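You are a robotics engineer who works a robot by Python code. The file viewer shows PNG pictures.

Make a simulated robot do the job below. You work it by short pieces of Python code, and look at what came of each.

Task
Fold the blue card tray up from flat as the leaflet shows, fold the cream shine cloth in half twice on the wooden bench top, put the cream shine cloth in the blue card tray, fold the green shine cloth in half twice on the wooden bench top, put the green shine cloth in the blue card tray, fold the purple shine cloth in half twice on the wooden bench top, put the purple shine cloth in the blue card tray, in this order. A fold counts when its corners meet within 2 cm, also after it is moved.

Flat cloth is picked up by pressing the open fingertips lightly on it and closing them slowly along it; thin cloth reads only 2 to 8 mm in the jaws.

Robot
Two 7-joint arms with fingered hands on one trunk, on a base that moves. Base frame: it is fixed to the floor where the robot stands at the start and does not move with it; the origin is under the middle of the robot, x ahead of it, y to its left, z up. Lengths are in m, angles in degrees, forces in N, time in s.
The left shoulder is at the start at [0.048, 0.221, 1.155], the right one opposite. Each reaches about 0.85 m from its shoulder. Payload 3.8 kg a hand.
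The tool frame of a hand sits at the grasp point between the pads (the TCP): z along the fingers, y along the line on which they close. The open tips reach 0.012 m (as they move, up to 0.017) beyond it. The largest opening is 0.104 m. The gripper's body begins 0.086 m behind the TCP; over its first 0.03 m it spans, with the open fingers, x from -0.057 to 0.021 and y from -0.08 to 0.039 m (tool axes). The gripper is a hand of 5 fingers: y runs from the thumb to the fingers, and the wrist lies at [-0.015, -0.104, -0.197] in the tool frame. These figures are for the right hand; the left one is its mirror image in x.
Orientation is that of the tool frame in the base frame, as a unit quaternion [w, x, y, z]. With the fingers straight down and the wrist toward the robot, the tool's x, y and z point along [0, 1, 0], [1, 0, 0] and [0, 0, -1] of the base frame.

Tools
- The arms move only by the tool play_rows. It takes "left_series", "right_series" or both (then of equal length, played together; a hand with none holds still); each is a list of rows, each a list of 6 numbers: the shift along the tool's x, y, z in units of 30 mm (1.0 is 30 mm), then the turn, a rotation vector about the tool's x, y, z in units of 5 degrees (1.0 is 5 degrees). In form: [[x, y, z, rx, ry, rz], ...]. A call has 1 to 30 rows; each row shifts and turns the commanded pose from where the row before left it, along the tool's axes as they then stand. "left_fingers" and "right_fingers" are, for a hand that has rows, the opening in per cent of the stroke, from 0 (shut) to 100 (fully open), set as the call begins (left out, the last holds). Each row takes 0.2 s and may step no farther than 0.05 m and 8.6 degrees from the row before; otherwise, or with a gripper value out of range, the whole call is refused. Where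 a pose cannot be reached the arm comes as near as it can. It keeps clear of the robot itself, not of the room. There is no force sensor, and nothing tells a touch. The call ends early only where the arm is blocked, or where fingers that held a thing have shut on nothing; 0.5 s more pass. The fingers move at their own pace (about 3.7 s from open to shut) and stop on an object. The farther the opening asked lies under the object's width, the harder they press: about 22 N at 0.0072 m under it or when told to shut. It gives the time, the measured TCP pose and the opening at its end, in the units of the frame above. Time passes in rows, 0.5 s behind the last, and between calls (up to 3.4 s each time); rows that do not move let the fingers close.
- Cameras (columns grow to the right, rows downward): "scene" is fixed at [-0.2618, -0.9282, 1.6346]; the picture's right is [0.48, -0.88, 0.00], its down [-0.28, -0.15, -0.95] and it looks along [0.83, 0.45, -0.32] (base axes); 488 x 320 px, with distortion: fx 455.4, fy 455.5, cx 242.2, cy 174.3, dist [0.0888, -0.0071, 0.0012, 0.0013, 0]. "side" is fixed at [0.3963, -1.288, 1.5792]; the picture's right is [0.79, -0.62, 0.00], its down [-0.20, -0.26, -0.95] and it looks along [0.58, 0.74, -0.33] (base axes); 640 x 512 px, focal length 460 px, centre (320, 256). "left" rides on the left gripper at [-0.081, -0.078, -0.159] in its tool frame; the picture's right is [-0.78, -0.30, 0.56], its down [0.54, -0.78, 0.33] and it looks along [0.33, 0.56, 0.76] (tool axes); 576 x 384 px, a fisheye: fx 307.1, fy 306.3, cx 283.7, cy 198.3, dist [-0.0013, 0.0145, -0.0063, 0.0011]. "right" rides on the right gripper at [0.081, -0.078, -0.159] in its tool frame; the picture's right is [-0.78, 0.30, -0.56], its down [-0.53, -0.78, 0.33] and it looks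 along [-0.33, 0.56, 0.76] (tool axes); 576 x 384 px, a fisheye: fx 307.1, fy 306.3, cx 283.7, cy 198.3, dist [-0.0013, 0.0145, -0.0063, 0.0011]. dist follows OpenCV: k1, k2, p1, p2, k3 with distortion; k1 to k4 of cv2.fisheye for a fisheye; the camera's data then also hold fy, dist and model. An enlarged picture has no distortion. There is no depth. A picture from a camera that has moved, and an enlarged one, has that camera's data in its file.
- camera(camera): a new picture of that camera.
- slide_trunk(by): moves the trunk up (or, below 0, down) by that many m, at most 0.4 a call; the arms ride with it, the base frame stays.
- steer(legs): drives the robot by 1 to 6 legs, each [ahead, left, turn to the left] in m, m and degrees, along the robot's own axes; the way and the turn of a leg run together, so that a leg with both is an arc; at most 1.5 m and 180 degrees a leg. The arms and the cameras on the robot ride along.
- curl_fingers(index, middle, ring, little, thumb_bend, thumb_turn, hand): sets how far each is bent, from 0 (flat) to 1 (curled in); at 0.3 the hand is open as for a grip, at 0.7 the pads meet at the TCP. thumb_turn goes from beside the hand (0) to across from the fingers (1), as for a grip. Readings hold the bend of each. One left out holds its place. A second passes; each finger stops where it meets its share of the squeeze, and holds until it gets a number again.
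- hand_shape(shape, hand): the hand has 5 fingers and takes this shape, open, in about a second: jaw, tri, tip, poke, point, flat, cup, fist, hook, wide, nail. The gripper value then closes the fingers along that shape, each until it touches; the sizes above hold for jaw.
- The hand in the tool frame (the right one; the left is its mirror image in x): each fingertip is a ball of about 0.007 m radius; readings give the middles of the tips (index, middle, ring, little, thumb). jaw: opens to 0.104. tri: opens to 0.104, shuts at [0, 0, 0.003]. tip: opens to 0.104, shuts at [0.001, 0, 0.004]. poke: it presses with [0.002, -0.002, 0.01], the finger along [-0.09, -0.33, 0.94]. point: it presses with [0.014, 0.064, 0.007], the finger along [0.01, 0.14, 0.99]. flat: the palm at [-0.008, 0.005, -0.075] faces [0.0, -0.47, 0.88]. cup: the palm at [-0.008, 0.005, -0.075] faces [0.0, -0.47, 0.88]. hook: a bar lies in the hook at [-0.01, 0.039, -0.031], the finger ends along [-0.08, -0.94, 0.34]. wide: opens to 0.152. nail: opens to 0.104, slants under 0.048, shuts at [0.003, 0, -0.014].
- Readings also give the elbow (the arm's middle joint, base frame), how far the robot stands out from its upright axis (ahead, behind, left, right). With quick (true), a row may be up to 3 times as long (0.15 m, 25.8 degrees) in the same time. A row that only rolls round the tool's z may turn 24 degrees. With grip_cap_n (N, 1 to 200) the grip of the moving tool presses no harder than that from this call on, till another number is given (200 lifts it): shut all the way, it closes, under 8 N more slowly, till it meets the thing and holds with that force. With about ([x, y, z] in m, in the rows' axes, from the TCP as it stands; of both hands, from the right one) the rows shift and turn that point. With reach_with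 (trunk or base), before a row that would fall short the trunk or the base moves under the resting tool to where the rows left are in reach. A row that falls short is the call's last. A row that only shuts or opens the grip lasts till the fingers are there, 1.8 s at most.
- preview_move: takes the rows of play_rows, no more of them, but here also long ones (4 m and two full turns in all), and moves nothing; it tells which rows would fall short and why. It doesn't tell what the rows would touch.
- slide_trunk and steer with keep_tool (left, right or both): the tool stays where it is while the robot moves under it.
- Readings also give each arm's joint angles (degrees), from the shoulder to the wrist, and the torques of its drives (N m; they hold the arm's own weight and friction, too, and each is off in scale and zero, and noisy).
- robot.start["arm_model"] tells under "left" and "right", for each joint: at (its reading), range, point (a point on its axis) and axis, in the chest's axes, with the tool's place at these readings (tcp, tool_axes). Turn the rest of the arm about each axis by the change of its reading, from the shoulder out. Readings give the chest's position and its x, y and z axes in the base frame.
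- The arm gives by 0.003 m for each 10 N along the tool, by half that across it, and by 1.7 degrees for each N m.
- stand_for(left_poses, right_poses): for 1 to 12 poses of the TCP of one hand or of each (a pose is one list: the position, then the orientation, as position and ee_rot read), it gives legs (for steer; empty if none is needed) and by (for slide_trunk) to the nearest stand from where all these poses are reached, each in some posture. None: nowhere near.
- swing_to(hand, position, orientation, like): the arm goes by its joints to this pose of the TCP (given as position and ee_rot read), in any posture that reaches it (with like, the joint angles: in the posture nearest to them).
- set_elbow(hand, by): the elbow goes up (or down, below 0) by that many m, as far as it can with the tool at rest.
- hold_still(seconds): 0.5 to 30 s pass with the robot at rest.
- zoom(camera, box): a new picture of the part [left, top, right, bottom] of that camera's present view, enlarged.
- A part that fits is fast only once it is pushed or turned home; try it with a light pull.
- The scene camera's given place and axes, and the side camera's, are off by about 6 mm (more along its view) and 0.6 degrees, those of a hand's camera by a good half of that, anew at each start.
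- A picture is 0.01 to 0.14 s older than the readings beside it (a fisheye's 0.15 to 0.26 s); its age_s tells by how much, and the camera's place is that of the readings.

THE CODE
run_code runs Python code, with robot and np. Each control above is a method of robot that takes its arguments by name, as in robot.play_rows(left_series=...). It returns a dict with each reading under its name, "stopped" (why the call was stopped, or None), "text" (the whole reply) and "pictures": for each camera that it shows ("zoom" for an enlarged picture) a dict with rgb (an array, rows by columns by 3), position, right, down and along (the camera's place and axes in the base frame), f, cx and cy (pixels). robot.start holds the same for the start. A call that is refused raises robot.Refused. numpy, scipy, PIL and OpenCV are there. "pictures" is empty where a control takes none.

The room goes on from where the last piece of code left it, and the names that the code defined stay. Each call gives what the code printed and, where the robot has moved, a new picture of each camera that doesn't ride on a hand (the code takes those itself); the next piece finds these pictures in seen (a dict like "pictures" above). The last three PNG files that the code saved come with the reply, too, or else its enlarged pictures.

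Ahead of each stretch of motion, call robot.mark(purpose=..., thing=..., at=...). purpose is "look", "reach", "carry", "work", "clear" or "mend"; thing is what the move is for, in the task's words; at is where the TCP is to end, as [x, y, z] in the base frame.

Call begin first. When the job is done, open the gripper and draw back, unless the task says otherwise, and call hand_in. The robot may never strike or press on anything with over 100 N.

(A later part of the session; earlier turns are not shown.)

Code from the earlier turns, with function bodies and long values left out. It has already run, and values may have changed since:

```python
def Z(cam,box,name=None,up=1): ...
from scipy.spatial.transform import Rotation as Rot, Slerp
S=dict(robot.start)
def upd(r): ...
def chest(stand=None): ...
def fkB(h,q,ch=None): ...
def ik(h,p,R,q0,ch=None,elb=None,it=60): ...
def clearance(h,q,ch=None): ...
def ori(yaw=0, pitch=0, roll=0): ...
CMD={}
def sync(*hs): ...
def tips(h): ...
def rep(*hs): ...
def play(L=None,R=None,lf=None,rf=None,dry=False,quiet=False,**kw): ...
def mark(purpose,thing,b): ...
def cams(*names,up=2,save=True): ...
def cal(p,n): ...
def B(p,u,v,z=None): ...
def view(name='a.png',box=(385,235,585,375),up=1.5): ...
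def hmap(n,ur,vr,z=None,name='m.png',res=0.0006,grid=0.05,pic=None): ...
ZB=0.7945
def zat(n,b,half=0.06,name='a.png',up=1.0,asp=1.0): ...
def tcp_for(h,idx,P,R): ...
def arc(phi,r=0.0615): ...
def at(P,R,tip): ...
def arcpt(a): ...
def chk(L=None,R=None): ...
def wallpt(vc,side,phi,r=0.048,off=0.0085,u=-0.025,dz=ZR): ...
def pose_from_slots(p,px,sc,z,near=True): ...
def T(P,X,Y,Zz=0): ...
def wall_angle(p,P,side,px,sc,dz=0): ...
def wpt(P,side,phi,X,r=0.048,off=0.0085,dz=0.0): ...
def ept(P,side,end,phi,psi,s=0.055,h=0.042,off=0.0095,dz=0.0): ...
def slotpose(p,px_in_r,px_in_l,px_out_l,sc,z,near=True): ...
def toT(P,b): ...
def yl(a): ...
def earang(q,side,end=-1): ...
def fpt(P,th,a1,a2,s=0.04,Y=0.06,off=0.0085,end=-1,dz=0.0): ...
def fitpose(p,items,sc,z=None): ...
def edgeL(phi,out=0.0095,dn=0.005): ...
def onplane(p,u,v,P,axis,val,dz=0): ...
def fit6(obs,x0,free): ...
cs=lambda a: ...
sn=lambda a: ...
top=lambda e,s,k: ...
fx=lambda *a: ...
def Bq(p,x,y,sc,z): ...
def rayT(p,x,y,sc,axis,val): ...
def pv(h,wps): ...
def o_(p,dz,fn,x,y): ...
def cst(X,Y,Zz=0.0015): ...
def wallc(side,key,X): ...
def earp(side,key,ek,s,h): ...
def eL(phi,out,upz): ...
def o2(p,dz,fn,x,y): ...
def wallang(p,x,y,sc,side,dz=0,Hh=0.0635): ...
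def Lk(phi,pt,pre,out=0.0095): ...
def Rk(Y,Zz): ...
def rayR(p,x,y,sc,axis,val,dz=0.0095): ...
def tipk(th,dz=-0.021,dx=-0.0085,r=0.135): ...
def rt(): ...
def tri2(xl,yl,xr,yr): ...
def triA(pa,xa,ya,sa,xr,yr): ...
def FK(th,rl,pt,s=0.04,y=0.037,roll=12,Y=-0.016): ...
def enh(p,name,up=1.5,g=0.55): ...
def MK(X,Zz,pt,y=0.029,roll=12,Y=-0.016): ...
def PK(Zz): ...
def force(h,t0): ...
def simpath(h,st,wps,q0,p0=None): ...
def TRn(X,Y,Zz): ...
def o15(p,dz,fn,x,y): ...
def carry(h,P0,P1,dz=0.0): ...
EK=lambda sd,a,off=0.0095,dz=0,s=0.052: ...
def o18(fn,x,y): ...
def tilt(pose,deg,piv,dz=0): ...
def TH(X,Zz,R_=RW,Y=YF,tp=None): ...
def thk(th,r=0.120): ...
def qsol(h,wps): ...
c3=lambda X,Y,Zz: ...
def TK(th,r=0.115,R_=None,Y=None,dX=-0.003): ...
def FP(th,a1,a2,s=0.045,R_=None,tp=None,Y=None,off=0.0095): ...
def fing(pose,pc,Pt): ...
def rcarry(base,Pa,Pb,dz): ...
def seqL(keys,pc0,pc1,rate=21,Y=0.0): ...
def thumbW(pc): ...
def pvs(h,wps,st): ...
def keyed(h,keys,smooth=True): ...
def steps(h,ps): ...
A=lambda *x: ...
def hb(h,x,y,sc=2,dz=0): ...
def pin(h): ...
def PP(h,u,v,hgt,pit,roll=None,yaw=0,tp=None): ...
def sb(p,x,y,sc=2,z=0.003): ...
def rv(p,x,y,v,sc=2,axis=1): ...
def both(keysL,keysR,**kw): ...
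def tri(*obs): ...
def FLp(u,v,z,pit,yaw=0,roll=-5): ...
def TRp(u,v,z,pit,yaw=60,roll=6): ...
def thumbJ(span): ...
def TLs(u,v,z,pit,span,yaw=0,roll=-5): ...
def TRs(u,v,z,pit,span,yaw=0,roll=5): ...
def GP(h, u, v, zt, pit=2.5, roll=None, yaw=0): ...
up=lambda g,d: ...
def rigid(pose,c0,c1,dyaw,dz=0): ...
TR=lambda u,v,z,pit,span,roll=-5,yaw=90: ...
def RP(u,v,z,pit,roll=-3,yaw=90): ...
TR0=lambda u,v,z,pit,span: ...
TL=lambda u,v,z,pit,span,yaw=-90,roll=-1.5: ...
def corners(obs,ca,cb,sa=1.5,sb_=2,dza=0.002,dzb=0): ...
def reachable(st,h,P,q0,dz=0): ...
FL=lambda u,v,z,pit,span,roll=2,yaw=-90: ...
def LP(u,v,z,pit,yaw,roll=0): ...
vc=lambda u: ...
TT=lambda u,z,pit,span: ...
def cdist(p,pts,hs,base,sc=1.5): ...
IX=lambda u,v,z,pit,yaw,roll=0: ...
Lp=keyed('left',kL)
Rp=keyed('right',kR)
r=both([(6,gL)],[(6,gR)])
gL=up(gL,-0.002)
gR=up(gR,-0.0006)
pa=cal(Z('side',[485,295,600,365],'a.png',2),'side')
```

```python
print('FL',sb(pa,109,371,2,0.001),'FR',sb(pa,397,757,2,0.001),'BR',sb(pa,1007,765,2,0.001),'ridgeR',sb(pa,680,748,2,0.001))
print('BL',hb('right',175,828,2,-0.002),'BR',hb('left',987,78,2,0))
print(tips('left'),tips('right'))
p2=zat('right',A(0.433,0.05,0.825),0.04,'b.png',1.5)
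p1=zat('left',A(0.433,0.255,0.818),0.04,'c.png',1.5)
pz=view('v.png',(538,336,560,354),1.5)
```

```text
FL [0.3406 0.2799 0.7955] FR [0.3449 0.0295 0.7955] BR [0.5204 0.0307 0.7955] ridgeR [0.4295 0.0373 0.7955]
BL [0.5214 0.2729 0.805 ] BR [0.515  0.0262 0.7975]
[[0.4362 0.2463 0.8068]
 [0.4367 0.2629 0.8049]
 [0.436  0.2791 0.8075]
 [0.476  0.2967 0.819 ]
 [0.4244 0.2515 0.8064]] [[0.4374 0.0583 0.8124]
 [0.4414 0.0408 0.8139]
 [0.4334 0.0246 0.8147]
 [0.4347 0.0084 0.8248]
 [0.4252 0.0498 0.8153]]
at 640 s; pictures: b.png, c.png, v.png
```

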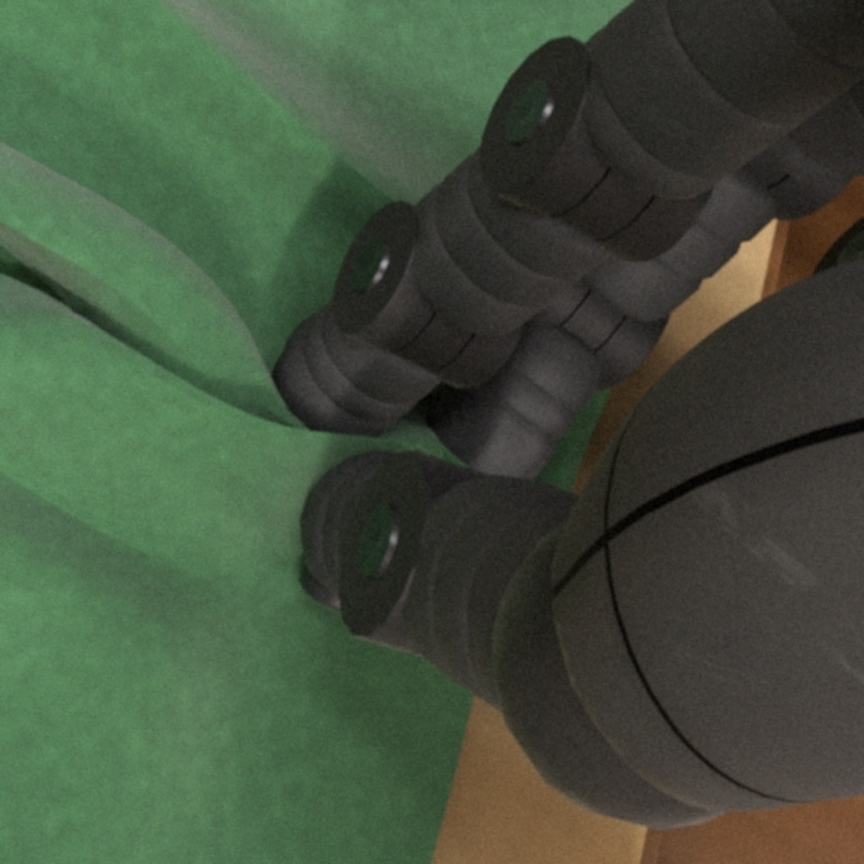

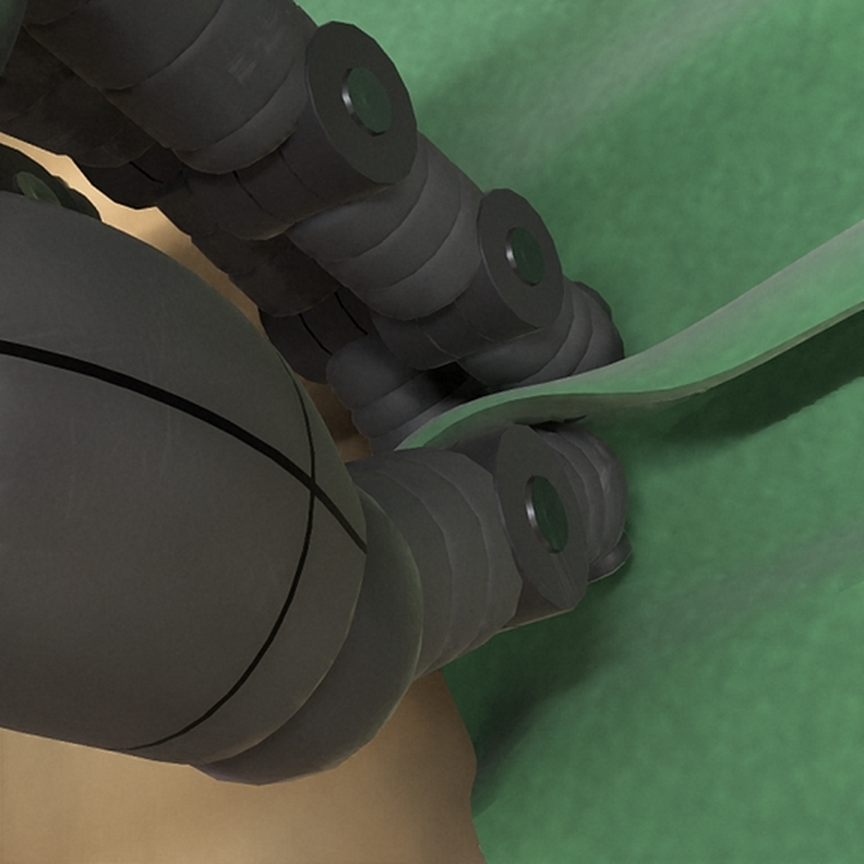

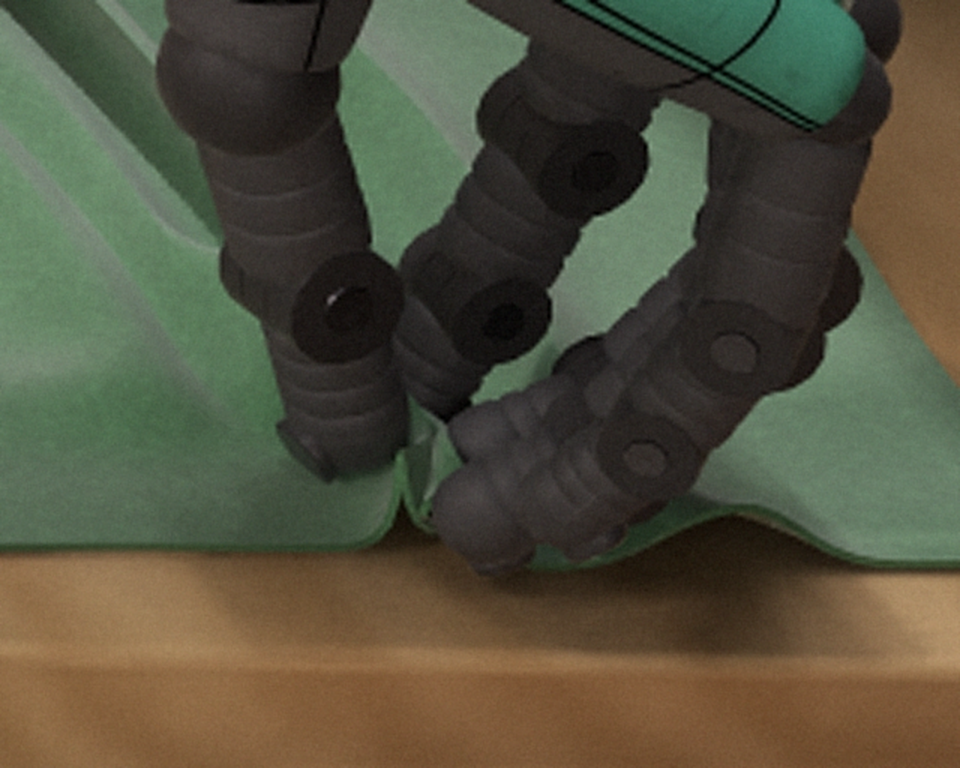

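```python
import inspect
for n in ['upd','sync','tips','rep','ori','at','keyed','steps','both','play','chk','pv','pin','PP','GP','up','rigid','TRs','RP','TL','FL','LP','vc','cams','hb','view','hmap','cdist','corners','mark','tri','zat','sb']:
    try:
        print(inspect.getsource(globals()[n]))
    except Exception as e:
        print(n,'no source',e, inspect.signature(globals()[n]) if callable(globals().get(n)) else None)
rep()
```

```text
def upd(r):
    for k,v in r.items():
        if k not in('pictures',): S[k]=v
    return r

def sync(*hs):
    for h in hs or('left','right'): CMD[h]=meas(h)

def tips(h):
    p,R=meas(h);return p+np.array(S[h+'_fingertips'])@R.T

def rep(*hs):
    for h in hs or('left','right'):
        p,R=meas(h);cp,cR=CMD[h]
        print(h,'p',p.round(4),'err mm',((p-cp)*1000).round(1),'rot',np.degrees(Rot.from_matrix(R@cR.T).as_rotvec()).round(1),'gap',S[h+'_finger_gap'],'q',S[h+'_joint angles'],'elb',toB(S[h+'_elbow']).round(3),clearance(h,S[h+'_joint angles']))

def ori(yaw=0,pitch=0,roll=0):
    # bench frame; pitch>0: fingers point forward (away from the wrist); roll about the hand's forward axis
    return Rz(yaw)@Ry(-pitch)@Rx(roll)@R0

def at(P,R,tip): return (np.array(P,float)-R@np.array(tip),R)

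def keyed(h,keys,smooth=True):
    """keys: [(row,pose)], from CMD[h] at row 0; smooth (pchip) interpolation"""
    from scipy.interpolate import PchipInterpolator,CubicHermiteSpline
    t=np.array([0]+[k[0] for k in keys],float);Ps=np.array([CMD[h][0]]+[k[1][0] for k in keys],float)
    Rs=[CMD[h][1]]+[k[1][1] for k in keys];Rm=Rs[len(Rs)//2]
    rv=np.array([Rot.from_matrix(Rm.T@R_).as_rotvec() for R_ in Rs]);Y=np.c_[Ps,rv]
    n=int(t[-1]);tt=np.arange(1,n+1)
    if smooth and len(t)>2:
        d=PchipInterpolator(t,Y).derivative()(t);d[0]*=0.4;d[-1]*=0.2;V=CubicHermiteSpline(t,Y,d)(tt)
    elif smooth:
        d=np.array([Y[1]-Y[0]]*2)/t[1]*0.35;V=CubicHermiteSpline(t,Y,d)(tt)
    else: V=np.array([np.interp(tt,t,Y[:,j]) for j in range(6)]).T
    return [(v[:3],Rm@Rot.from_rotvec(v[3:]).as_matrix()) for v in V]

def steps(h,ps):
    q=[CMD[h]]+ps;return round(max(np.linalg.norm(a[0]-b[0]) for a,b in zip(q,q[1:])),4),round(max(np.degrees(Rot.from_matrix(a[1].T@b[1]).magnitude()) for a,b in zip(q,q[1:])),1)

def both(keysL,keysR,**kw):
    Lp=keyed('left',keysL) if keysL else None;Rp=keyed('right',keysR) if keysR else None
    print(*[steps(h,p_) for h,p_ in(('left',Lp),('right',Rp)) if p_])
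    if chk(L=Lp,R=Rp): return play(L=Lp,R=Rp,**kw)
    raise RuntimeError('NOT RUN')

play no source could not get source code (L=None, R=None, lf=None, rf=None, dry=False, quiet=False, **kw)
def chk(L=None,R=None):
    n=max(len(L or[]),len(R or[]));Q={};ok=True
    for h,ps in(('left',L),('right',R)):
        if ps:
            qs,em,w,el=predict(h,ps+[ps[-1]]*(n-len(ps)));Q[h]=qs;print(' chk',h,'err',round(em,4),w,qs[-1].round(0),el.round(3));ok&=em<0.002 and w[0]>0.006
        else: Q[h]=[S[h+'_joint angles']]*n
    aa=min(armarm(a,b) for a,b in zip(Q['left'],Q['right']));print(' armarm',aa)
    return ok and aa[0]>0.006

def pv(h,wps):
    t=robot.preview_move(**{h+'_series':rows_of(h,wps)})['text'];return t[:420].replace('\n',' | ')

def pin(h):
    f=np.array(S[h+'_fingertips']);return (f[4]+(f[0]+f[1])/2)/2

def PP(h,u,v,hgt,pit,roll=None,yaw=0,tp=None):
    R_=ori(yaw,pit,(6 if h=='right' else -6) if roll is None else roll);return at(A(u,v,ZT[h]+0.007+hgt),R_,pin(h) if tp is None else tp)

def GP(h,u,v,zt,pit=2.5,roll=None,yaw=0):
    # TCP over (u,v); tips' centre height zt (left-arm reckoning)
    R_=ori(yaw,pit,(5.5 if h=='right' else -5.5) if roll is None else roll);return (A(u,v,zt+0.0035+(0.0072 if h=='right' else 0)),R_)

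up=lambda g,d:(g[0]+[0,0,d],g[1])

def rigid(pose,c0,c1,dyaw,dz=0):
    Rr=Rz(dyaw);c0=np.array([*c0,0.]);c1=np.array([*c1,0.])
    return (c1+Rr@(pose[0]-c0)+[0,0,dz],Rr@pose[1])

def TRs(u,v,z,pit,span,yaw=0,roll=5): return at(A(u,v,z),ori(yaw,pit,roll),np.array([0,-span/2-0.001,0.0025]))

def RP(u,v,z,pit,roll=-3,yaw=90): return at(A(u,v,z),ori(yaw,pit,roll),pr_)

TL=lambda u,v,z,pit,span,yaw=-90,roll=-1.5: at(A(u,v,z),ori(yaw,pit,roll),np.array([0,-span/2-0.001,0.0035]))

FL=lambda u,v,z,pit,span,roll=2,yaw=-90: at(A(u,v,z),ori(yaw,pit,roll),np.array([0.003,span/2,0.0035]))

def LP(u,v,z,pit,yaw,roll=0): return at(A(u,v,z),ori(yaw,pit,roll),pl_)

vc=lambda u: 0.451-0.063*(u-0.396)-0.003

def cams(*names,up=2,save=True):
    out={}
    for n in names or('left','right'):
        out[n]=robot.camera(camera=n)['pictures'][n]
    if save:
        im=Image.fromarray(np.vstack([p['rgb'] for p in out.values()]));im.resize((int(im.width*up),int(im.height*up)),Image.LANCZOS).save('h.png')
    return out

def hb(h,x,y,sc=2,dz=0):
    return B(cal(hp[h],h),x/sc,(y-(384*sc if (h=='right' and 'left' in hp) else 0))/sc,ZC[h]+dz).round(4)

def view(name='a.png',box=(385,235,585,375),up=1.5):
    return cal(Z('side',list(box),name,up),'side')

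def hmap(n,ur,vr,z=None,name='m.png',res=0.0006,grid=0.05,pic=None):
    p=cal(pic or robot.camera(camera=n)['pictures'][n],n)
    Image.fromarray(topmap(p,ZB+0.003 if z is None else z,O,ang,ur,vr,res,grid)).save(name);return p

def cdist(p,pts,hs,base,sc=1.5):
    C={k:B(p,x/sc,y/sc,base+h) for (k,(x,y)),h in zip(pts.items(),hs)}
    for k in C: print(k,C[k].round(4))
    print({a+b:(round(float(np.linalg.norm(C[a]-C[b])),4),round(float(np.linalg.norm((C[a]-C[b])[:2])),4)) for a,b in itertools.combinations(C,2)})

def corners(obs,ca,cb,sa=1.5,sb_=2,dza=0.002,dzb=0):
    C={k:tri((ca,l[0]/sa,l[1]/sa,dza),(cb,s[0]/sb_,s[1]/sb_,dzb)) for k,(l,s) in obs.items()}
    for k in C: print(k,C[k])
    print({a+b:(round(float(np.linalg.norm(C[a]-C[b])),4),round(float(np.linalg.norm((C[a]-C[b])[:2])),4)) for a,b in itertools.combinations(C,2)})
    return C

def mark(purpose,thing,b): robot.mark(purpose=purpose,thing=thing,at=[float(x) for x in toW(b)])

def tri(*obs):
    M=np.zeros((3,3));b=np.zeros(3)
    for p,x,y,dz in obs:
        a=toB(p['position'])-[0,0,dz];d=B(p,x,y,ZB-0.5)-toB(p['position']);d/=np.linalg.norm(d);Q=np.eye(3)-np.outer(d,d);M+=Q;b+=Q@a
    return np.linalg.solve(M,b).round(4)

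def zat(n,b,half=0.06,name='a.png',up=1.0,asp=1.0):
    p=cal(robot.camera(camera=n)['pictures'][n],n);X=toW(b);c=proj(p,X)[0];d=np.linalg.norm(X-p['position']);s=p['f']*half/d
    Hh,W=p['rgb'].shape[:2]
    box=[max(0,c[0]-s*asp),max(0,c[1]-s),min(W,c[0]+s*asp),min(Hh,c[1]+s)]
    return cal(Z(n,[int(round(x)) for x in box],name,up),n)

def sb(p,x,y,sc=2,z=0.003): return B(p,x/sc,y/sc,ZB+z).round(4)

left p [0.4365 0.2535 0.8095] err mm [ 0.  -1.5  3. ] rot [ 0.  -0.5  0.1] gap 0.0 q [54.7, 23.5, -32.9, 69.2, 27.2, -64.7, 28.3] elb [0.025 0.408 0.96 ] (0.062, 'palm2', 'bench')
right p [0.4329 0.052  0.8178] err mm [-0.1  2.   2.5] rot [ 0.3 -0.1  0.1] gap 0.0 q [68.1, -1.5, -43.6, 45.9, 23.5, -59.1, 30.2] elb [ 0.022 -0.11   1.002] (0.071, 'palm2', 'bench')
at 640 s; pictures: none, as the robot has not moved
```

```python
p=view('a.png',(385,235,585,375),1.5)
hp=cams('left','right',up=1.5)
print(S.get('chest'), [k for k in S])
```

```text
None ['stopped', 'text', 'time', 'left_position', 'left_ee_rot', 'left_finger_gap', 'left_shape', 'left_bend', 'left_fingertips', 'left_joint angles', 'left_joint torques', 'left_elbow', 'right_position', 'right_ee_rot', 'right_finger_gap', 'right_shape', 'right_bend', 'right_fingertips', 'right_joint angles', 'right_joint torques', 'right_elbow', 'trunk travel left (down, up)', 'robot x, y, heading', 'stands out', 'chest position', 'chest axes', 'pictures', 'arm_model', "left joints allow a turn about the tool's z of", "right joints allow a turn about the tool's z of", 'stopped in row 12 (right hand)']
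at 640 s; pictures: a.png, h.png
```

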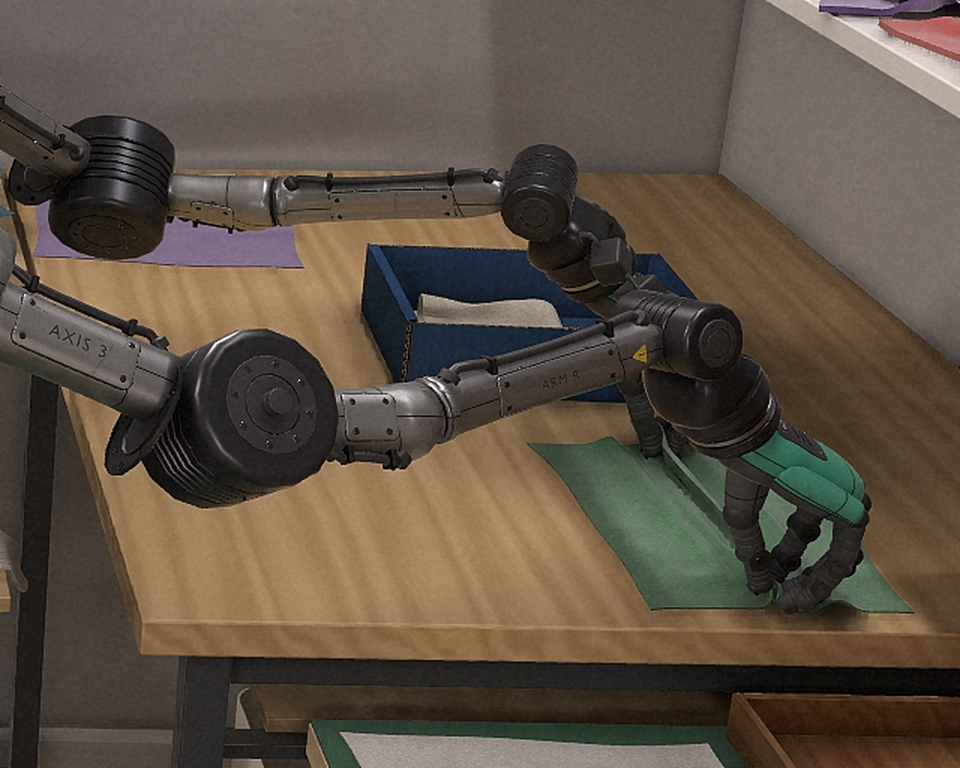

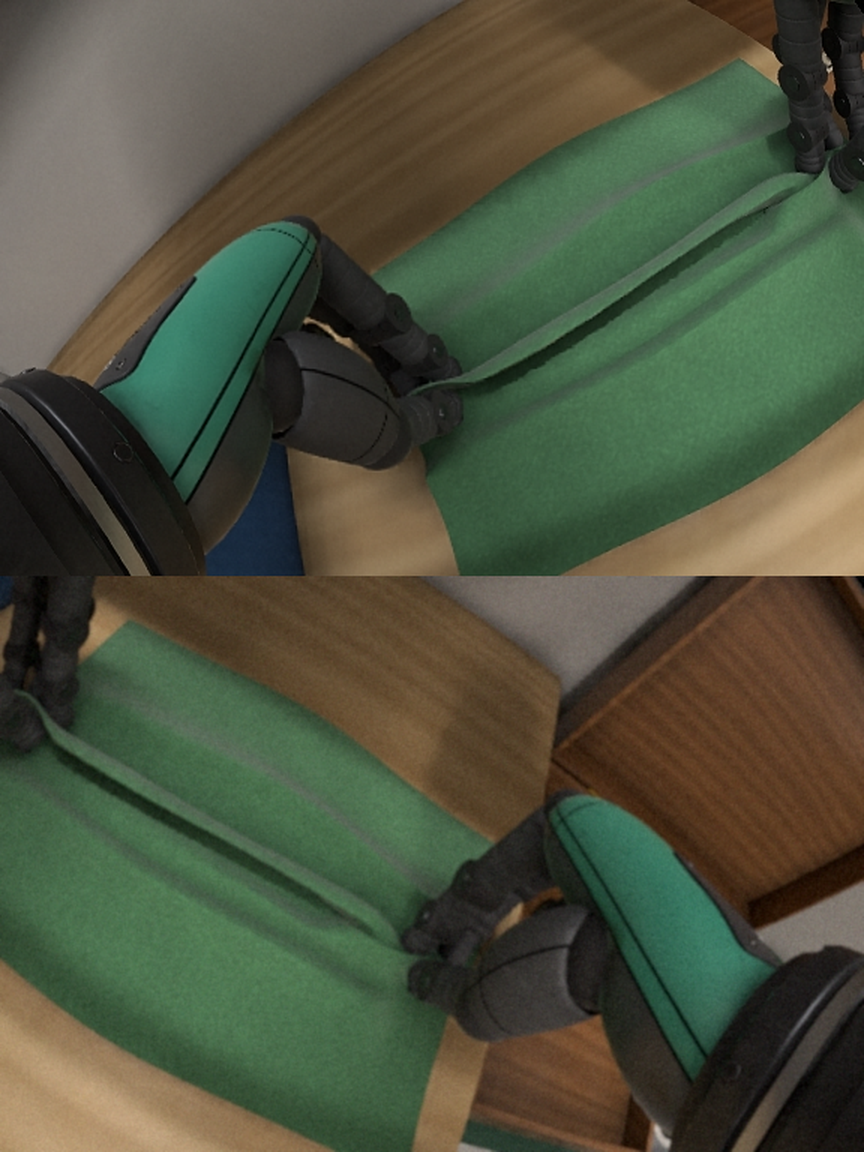

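```python
print(CMD['left'][0],CMD['right'][0], S['chest position'])
mark('work','green shine cloth',A(0.43,0.255,0.85))
gl=GP('left',0.4325,0.255,0.845,0.8);gr=GP('right',0.431,0.050,0.845,0.8,6)
r=both([(5,gl)],[(5,gr)])
rep()
p=view('a.png',(440,270,590,370),1.5)
hp=cams('left','right',up=1.5)
```

```text
[0.4365 0.255  0.8065] [0.433  0.05   0.8153] [1.3268, -0.2077, 1.1393]
(np.float64(0.0111), np.float64(0.0)) (np.float64(0.0106), np.float64(0.0))
 chk left err 0.0001 (0.066, 'palm2', 'bench') [ 57.  25. -32.  73.  29. -70.  28.] [0.029 0.414 0.97 ]
 chk right err 0.0001 (0.074, 'palm2', 'bench') [ 70.  -0. -43.  50.  24. -65.  31.] [ 0.024 -0.117  1.011]
 armarm (0.022, 'cam', 'cam')
left p [0.4321 0.2541 0.8472] err mm [-0.4 -0.9 -1.3] rot [ 0.  -0.1  0.1] gap 0.0 q [56.3, 24.7, -31.7, 73.9, 28.2, -70.6, 28.8] elb [0.029 0.414 0.968] (0.089, 'elb', 'bench')
right p [0.4315 0.0512 0.8535] err mm [ 0.5  1.2 -2.2] rot [0.1 0.1 0.1] gap 0.0 q [69.6, -0.5, -42.4, 50.6, 23.9, -64.9, 30.4] elb [ 0.025 -0.116  1.009] (0.107, 'palm2', 'bench')
left p [0.4321 0.2541 0.8472] err mm [-0.4 -0.9 -1.3] rot [ 0.  -0.1  0.1] gap 0.0 q [56.3, 24.7, -31.7, 73.9, 28.2, -70.6, 28.8] elb [0.029 0.414 0.968] (0.089, 'elb', 'bench')
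right p [0.4315 0.0512 0.8535] err mm [ 0.5  1.2 -2.2] rot [0.1 0.1 0.1] gap 0.0 q [69.6, -0.5, -42.4, 50.6, 23.9, -64.9, 30.4] elb [ 0.025 -0.116  1.009] (0.107, 'palm2', 'bench')
at 641 s; pictures: scene, side, a.png, h.png
```

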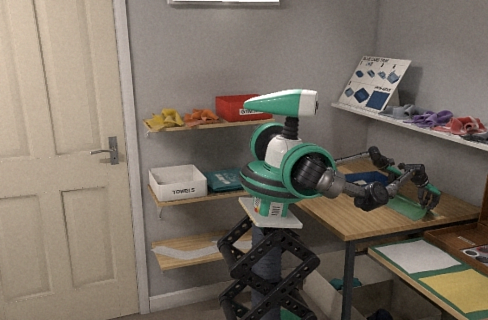

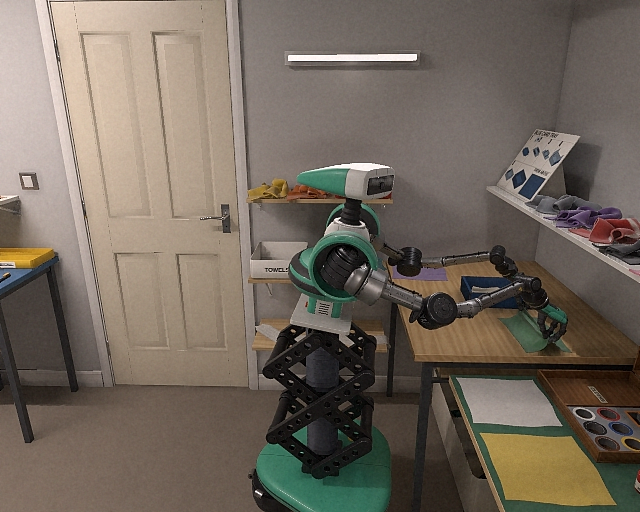

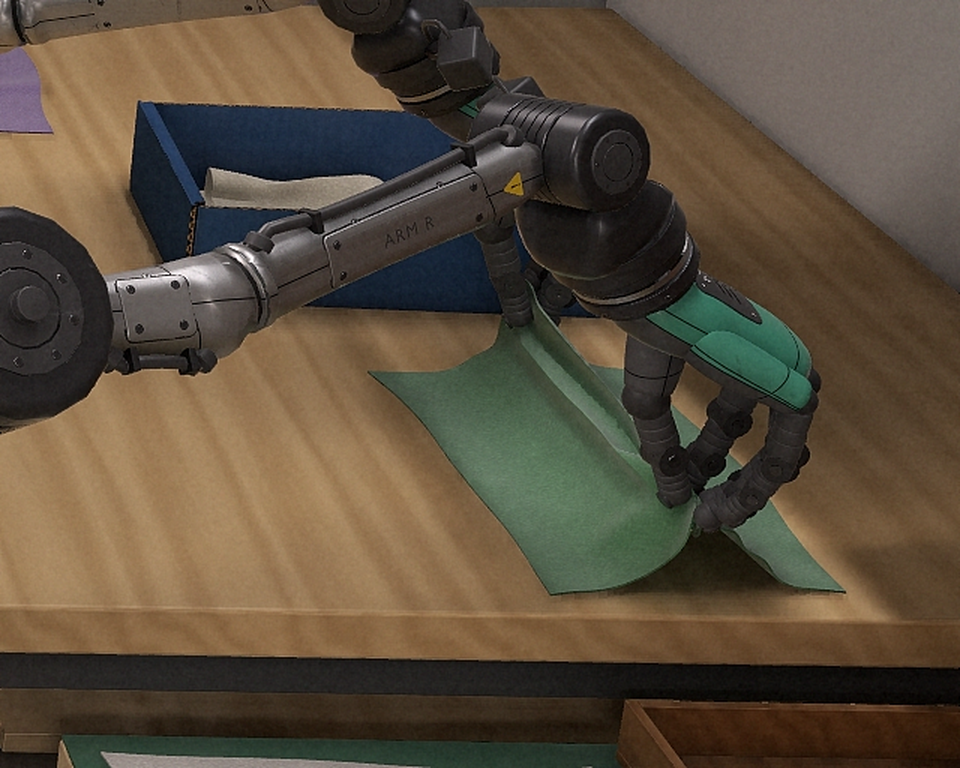

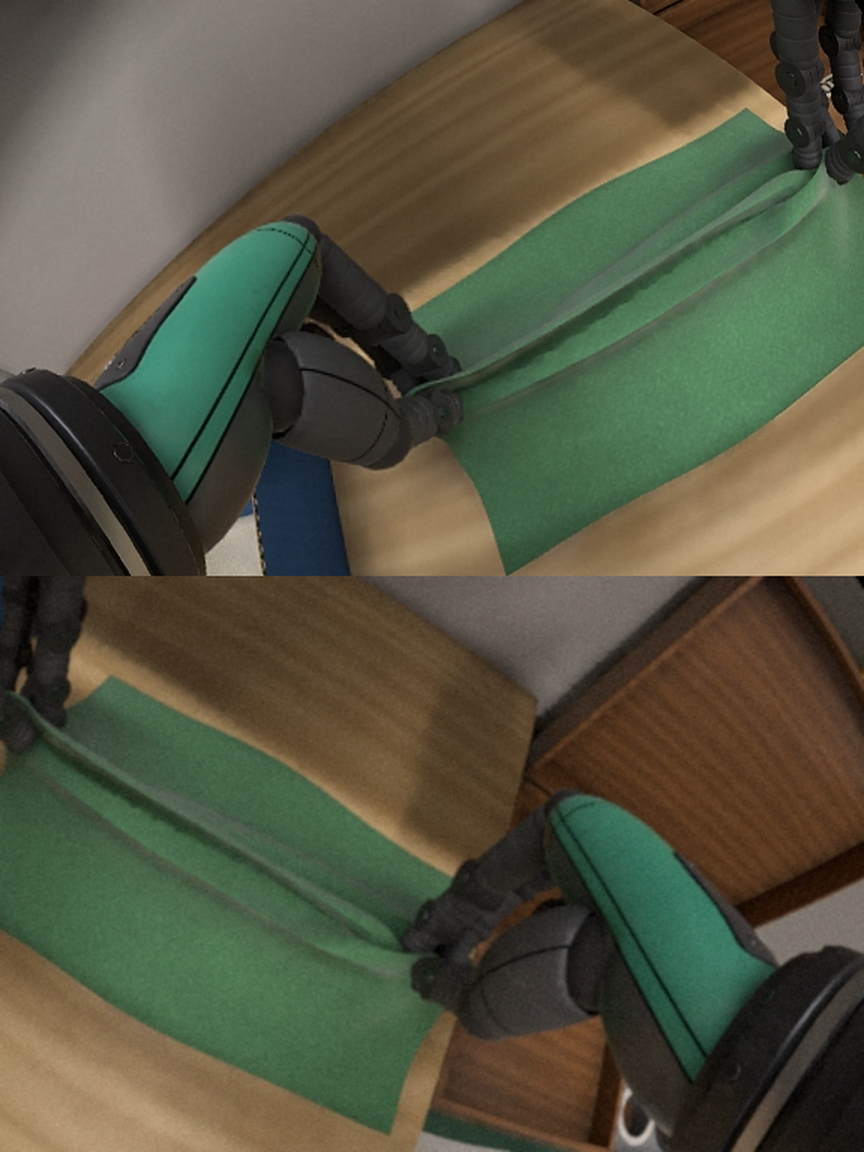

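```python
mark('work','green shine cloth',A(0.43,0.255,0.928))
r=upd(robot.slide_trunk(by=0.08));print(r['stopped'],S['chest position']);sync()
rep()
for h in('left','right'):
    R_=CMD[h][1];print(h,np.degrees(Rot.from_matrix(R_@GP(h,0.4,0.1,0.9,0.8,6 if h=='right' else None)[1].T).as_rotvec()).round(1))
p=view('a.png',(440,250,590,370),1.5)
hp=cams('left','right',up=1.5)
```

```text
None [1.3114, -0.1914, 1.2212]
left p [0.4322 0.2542 0.924 ] err mm [0. 0. 0.] rot [0. 0. 0.] gap 0.0 q [52.3, 15.1, -21.1, 64.1, 20.1, -69.4, 19.6] elb [0.014 0.373 1.049] (0.079, 'wr2', 'shelf')
right p [0.4309 0.0514 0.9318] err mm [0. 0. 0.] rot [0. 0. 0.] gap 0.0 q [67.4, -10.0, -25.1, 35.1, 11.8, -59.6, 20.7] elb [ 0.007 -0.073  1.114] (0.076, 'wr2', 'shelf')
left [-0.1  0.3 -0.1]
right [ 0.4  0.4 -0.1]
at 644 s; pictures: scene, side, a.png, h.png
```

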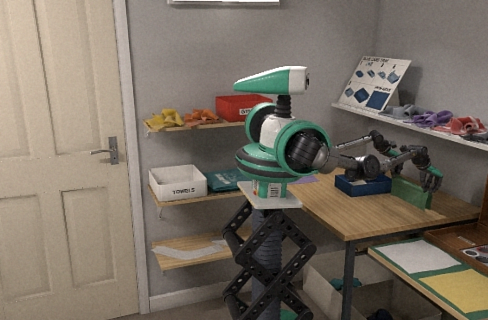

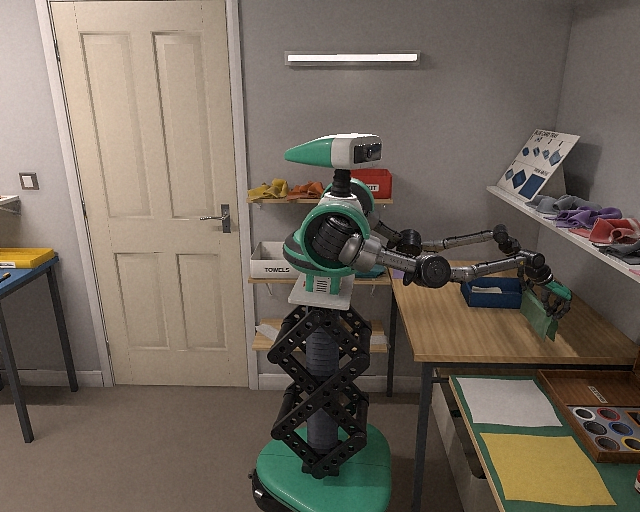

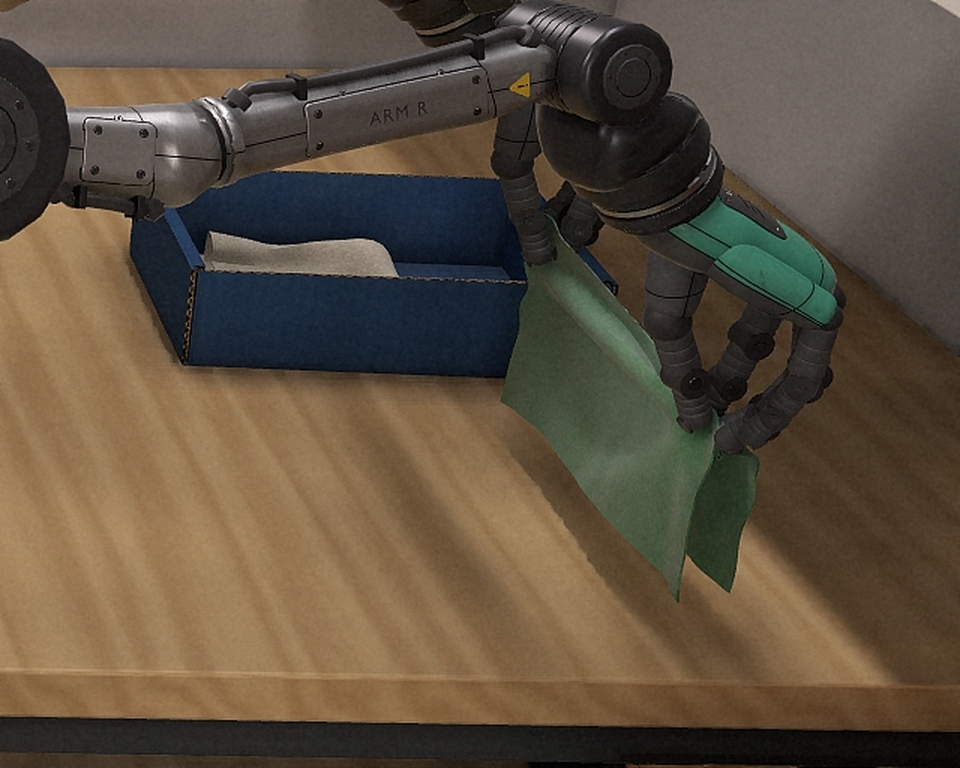

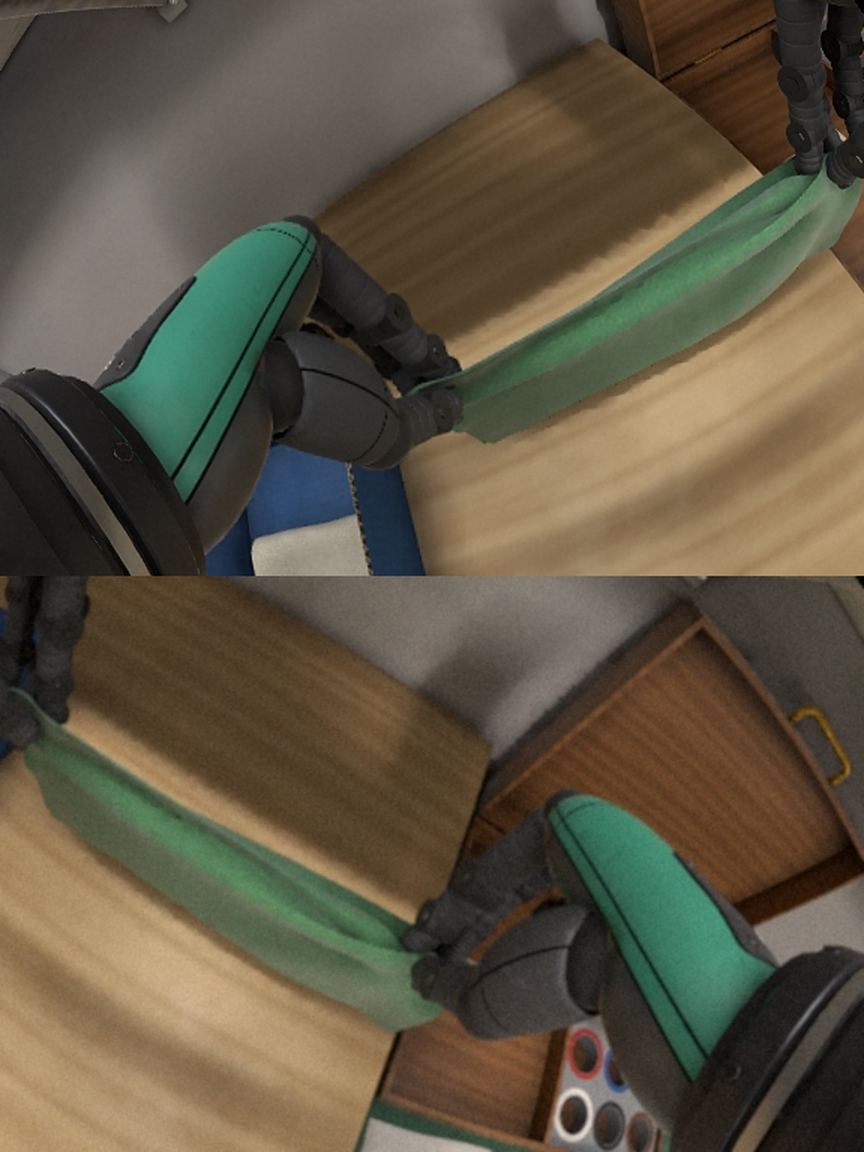

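```python
ps=view('a.png',(510,290,580,350),1.5)
pc=cal(Z('scene',[385,165,445,215],'b.png',1.5),'scene')
print(ps['rgb'].shape,pc['rgb'].shape)
print(tips('left').round(4));print(tips('right').round(4))
```

```text
(512, 640, 3) (321, 488, 3)
[[0.4318 0.247  0.9213]
 [0.4324 0.2636 0.9194]
 [0.4318 0.2798 0.922 ]
 [0.472  0.2972 0.9328]
 [0.4201 0.2522 0.9211]]
[[0.4354 0.0576 0.9264]
 [0.44   0.0401 0.9281]
 [0.4295 0.0236 0.9282]
 [0.4327 0.0077 0.9387]
 [0.4253 0.0488 0.9292]]
at 645 s; pictures: a.png, b.png
```

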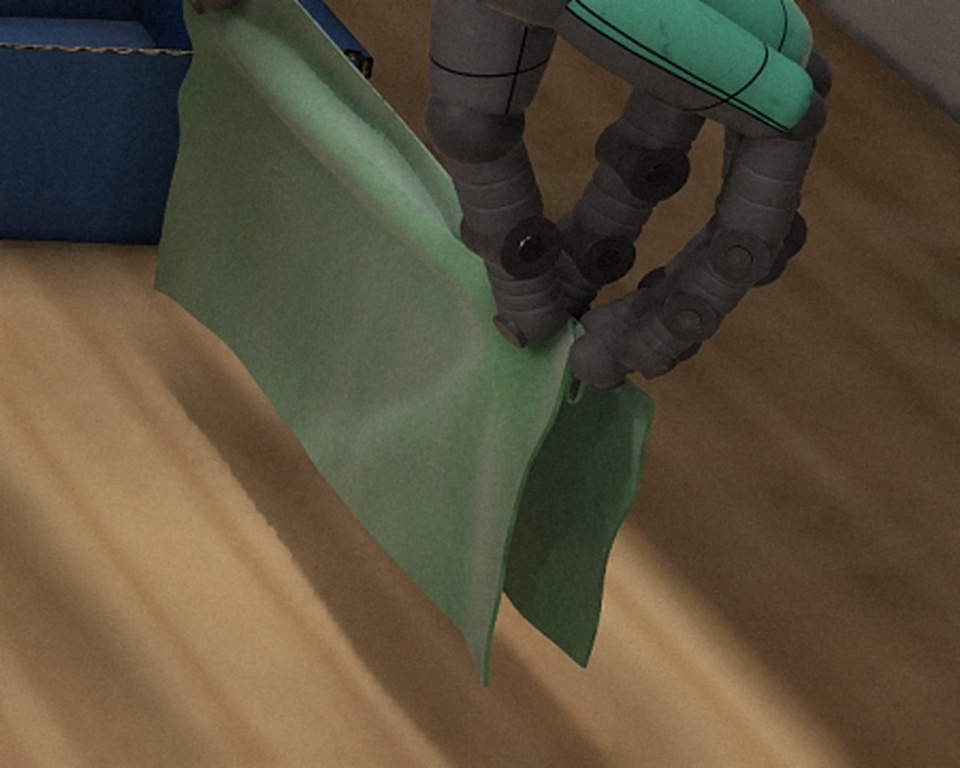

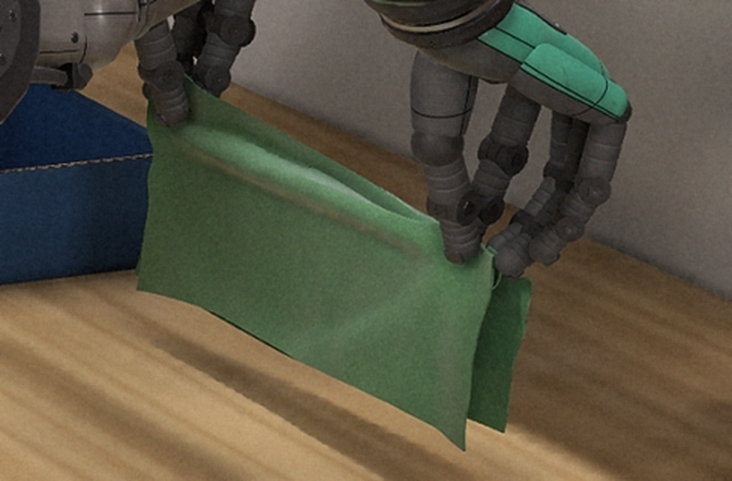

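```python
for k,(a,b) in {'NR':((487,686),(464,450)),'FR':((586,666),(503,432)),'NL':((155,289),(137,290))}.items():
    print(k,tri((ps,a[0]/1.5,a[1]/1.5,0),(pc,b[0]/1.5,b[1]/1.5,0)))
def two(u,z,pit,vl=0.255,vr=0.050): return GP('left',u,vl,z,pit),GP('right',u,vr,z,pit,6)
for u,z,pit in[(0.10,0.93,-12),(0.09,0.92,-12),(0.09,0.92,-15),(0.11,0.90,-10),(0.2,0.815,-20),(0.21,0.815,-10)]:
    l,r_=two(u,z,pit)
    print(u,z,pit);chk(L=keyed('left',[(14,l)]),R=keyed('right',[(14,r_)]))
```

```text
NR [0.4151 0.0208 0.8332]
FR [0.441  0.0254 0.8366]
NL [0.4253 0.2693 0.822 ]
0.1 0.93 -12
 chk left err 0.0 (0.086, 'wr2', 'shelf') [   6.   30.  -12.  139.   24. -106.   40.] [-0.171  0.466  0.963]
 chk right err 0.0001 (0.084, 'wr2', 'shelf') [  20.    7.  -33.  126.    7. -111.   35.] [-0.165 -0.139  0.944]
 armarm (0.021, 'cam', 'cam')
0.09 0.92 -12
 chk left err 0.0 (0.087, 'wr2', 'shelf') [   3.   31.  -12.  141.   23. -104.   40.] [-0.185  0.47   0.963]
 chk right err 0.0 (0.085, 'wr2', 'shelf') [  17.    8.  -34.  128.    6. -110.   35.] [-0.178 -0.143  0.94 ]
 armarm (0.021, 'cam', 'cam')
0.09 0.92 -15
 chk left err 0.0 (0.087, 'wr2', 'shelf') [   5.   30.  -12.  139.   25. -107.   40.] [-0.175  0.465  0.962]
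 chk right err 0.0 (0.084, 'wr2', 'shelf') [  19.    7.  -33.  126.    8. -112.   35.] [-0.17  -0.138  0.942]
 armarm (0.021, 'cam', 'cam')
0.11 0.9 -10
 chk left err 0.0 (0.087, 'wr2', 'shelf') [  2.  31. -13. 137.  21. -97.  39.] [-0.188  0.472  0.963]
 chk right err 0.0 (0.084, 'wr2', 'shelf') [  16.    9.  -34.  124.    5. -103.   34.] [-0.182 -0.146  0.939]
 armarm (0.021, 'cam', 'cam')
0.2 0.815 -20
 chk left err 0.0001 (0.065, 'palm2', 'bench') [ 18.  24. -19. 103.  24. -90.  31.] [-0.119  0.432  0.963]
 chk right err 0.0001 (0.072, 'palm2', 'bench') [ 28.   2. -30.  90.  11. -92.  28.] [-0.121 -0.119  0.963]
 armarm (0.021, 'cam', 'cam')
0.21 0.815 -10
 chk left err 0.0001 (0.07, 'palm2', 'bench') [ 13.  26. -19. 109.  19. -81.  33.] [-0.142  0.443  0.959]
 chk right err 0.0001 (0.077, 'palm2', 'bench') [ 24.   5. -32.  95.   7. -83.  30.] [-0.143 -0.13   0.952]
 armarm (0.021, 'cam', 'cam')
at 645 s; pictures: none, as the robot has not moved
```

```python
K=[(9,(0.14,0.918,-9)),(13,(0.083,0.902,-13)),(15,(0.088,0.890,-14)),(19,(0.128,0.868,-16)),(23,(0.172,0.842,-18)),(27,(0.208,0.817,-20))]
KL=[(n,two(*k)[0]) for n,k in K];KR=[(n,two(*k)[1]) for n,k in K]
mark('work','green shine cloth',KL[-1][1][0])
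r=both(KL,KR)
p=view('a.png',(410,285,510,360),1.5)
hp=cams('left','right',up=1.5)
```

```text
(np.float64(0.0394), np.float64(1.3)) (np.float64(0.0392), np.float64(1.2))
 chk left err 0.0001 (0.067, 'palm2', 'bench') [ 20.  24. -19. 102.  24. -90.  30.] [-0.112  0.429  0.965]
 chk right err 0.0001 (0.074, 'palm2', 'bench') [ 30.   2. -30.  88.  11. -92.  28.] [-0.114 -0.118  0.966]
 armarm (0.021, 'cam', 'cam')
left p [0.2088 0.2539 0.8222] err mm [ 0.8 -1.1  1.7] rot [-0.1  0.  -0.2] gap 0.0 q [19.7, 23.5, -18.5, 101.7, 24.2, -90.7, 30.1] elb [-0.111  0.428  0.965] (0.069, 'palm2', 'bench')
right p [0.2086 0.0487 0.8284] err mm [ 0.6 -1.3  0.7] rot [-0.1 -0.2  0.2] gap 0.0 q [40.1, 14.7, -46.8, 87.8, 28.3, -86.3, 42.0] elb [-0.085 -0.182  0.998] (0.075, 'palm2', 'bench')
at 651 s; pictures: scene, side, a.png, h.png
```

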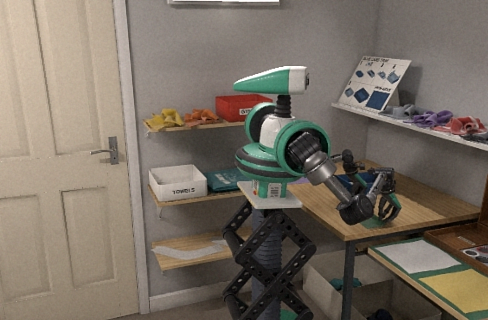

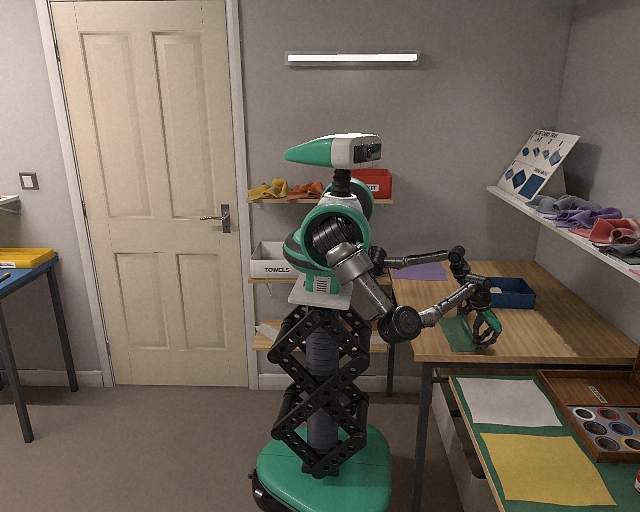

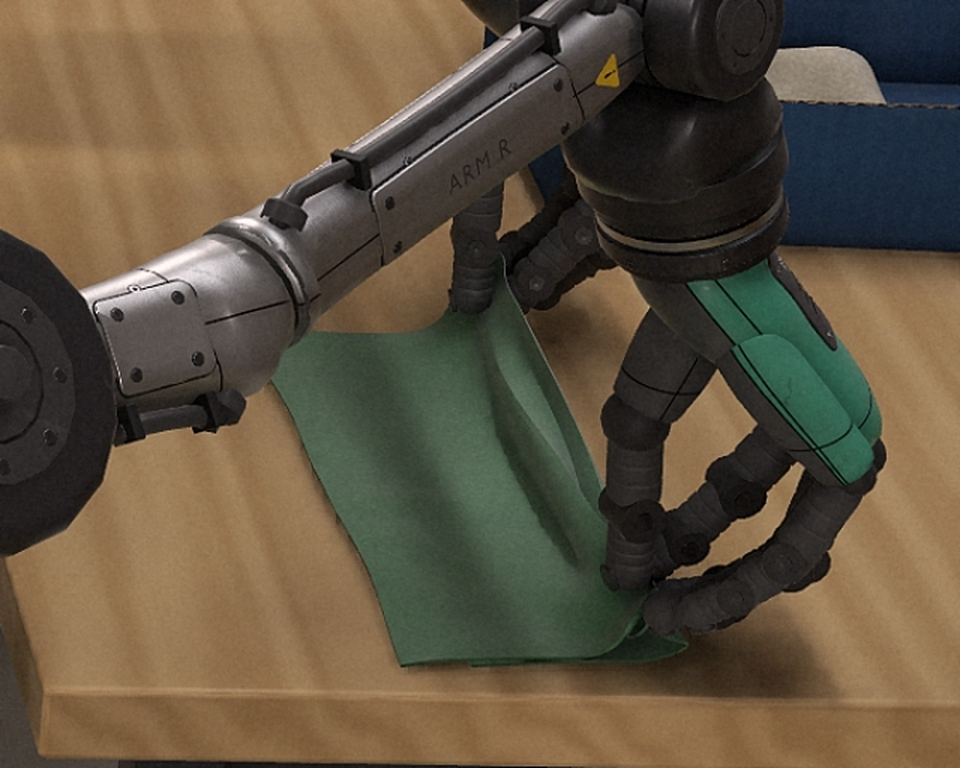

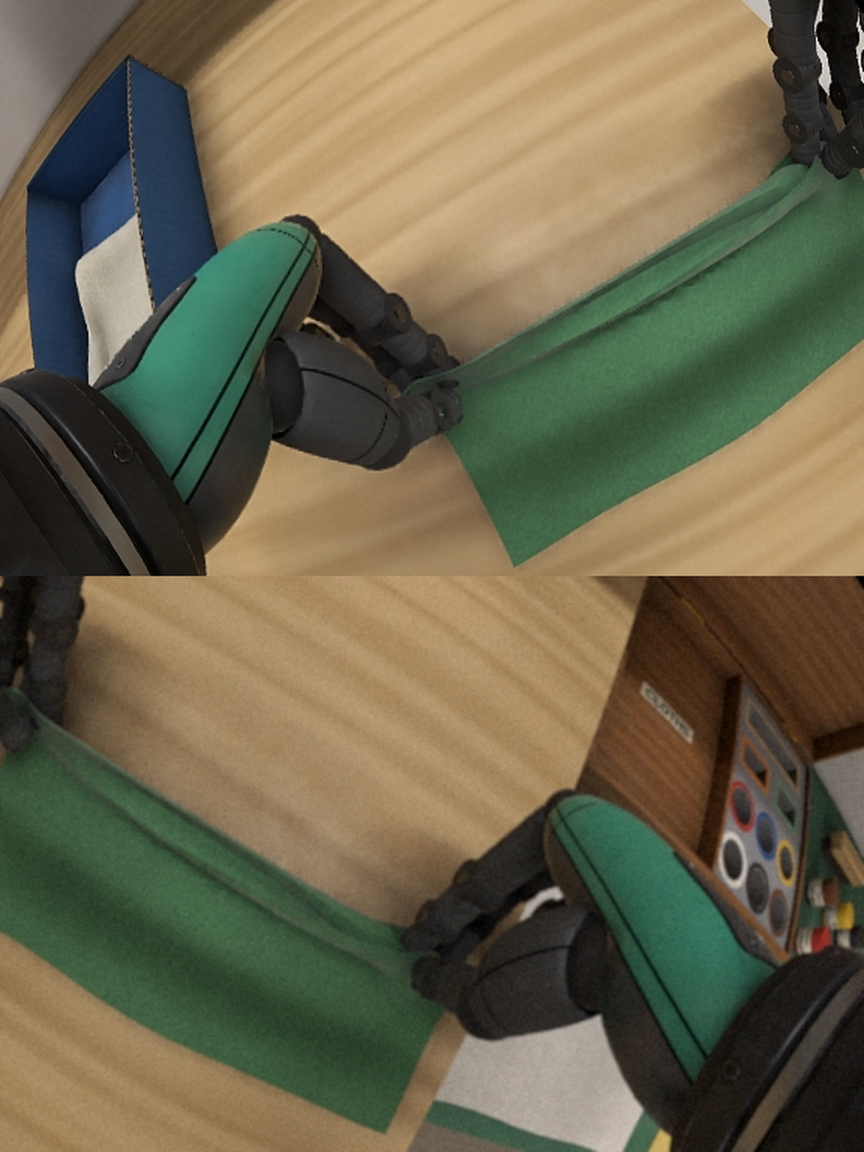

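```python
p=view('a.png',(440,325,490,362),1.5)
pc=cal(Z('scene',[355,205,400,235],'b.png',1.8),'scene')
pr=zat('right',A(0.15,0.03,0.8),0.07,'c.png',1.3)
```

```text
at 651 s; pictures: a.png, b.png, c.png
```

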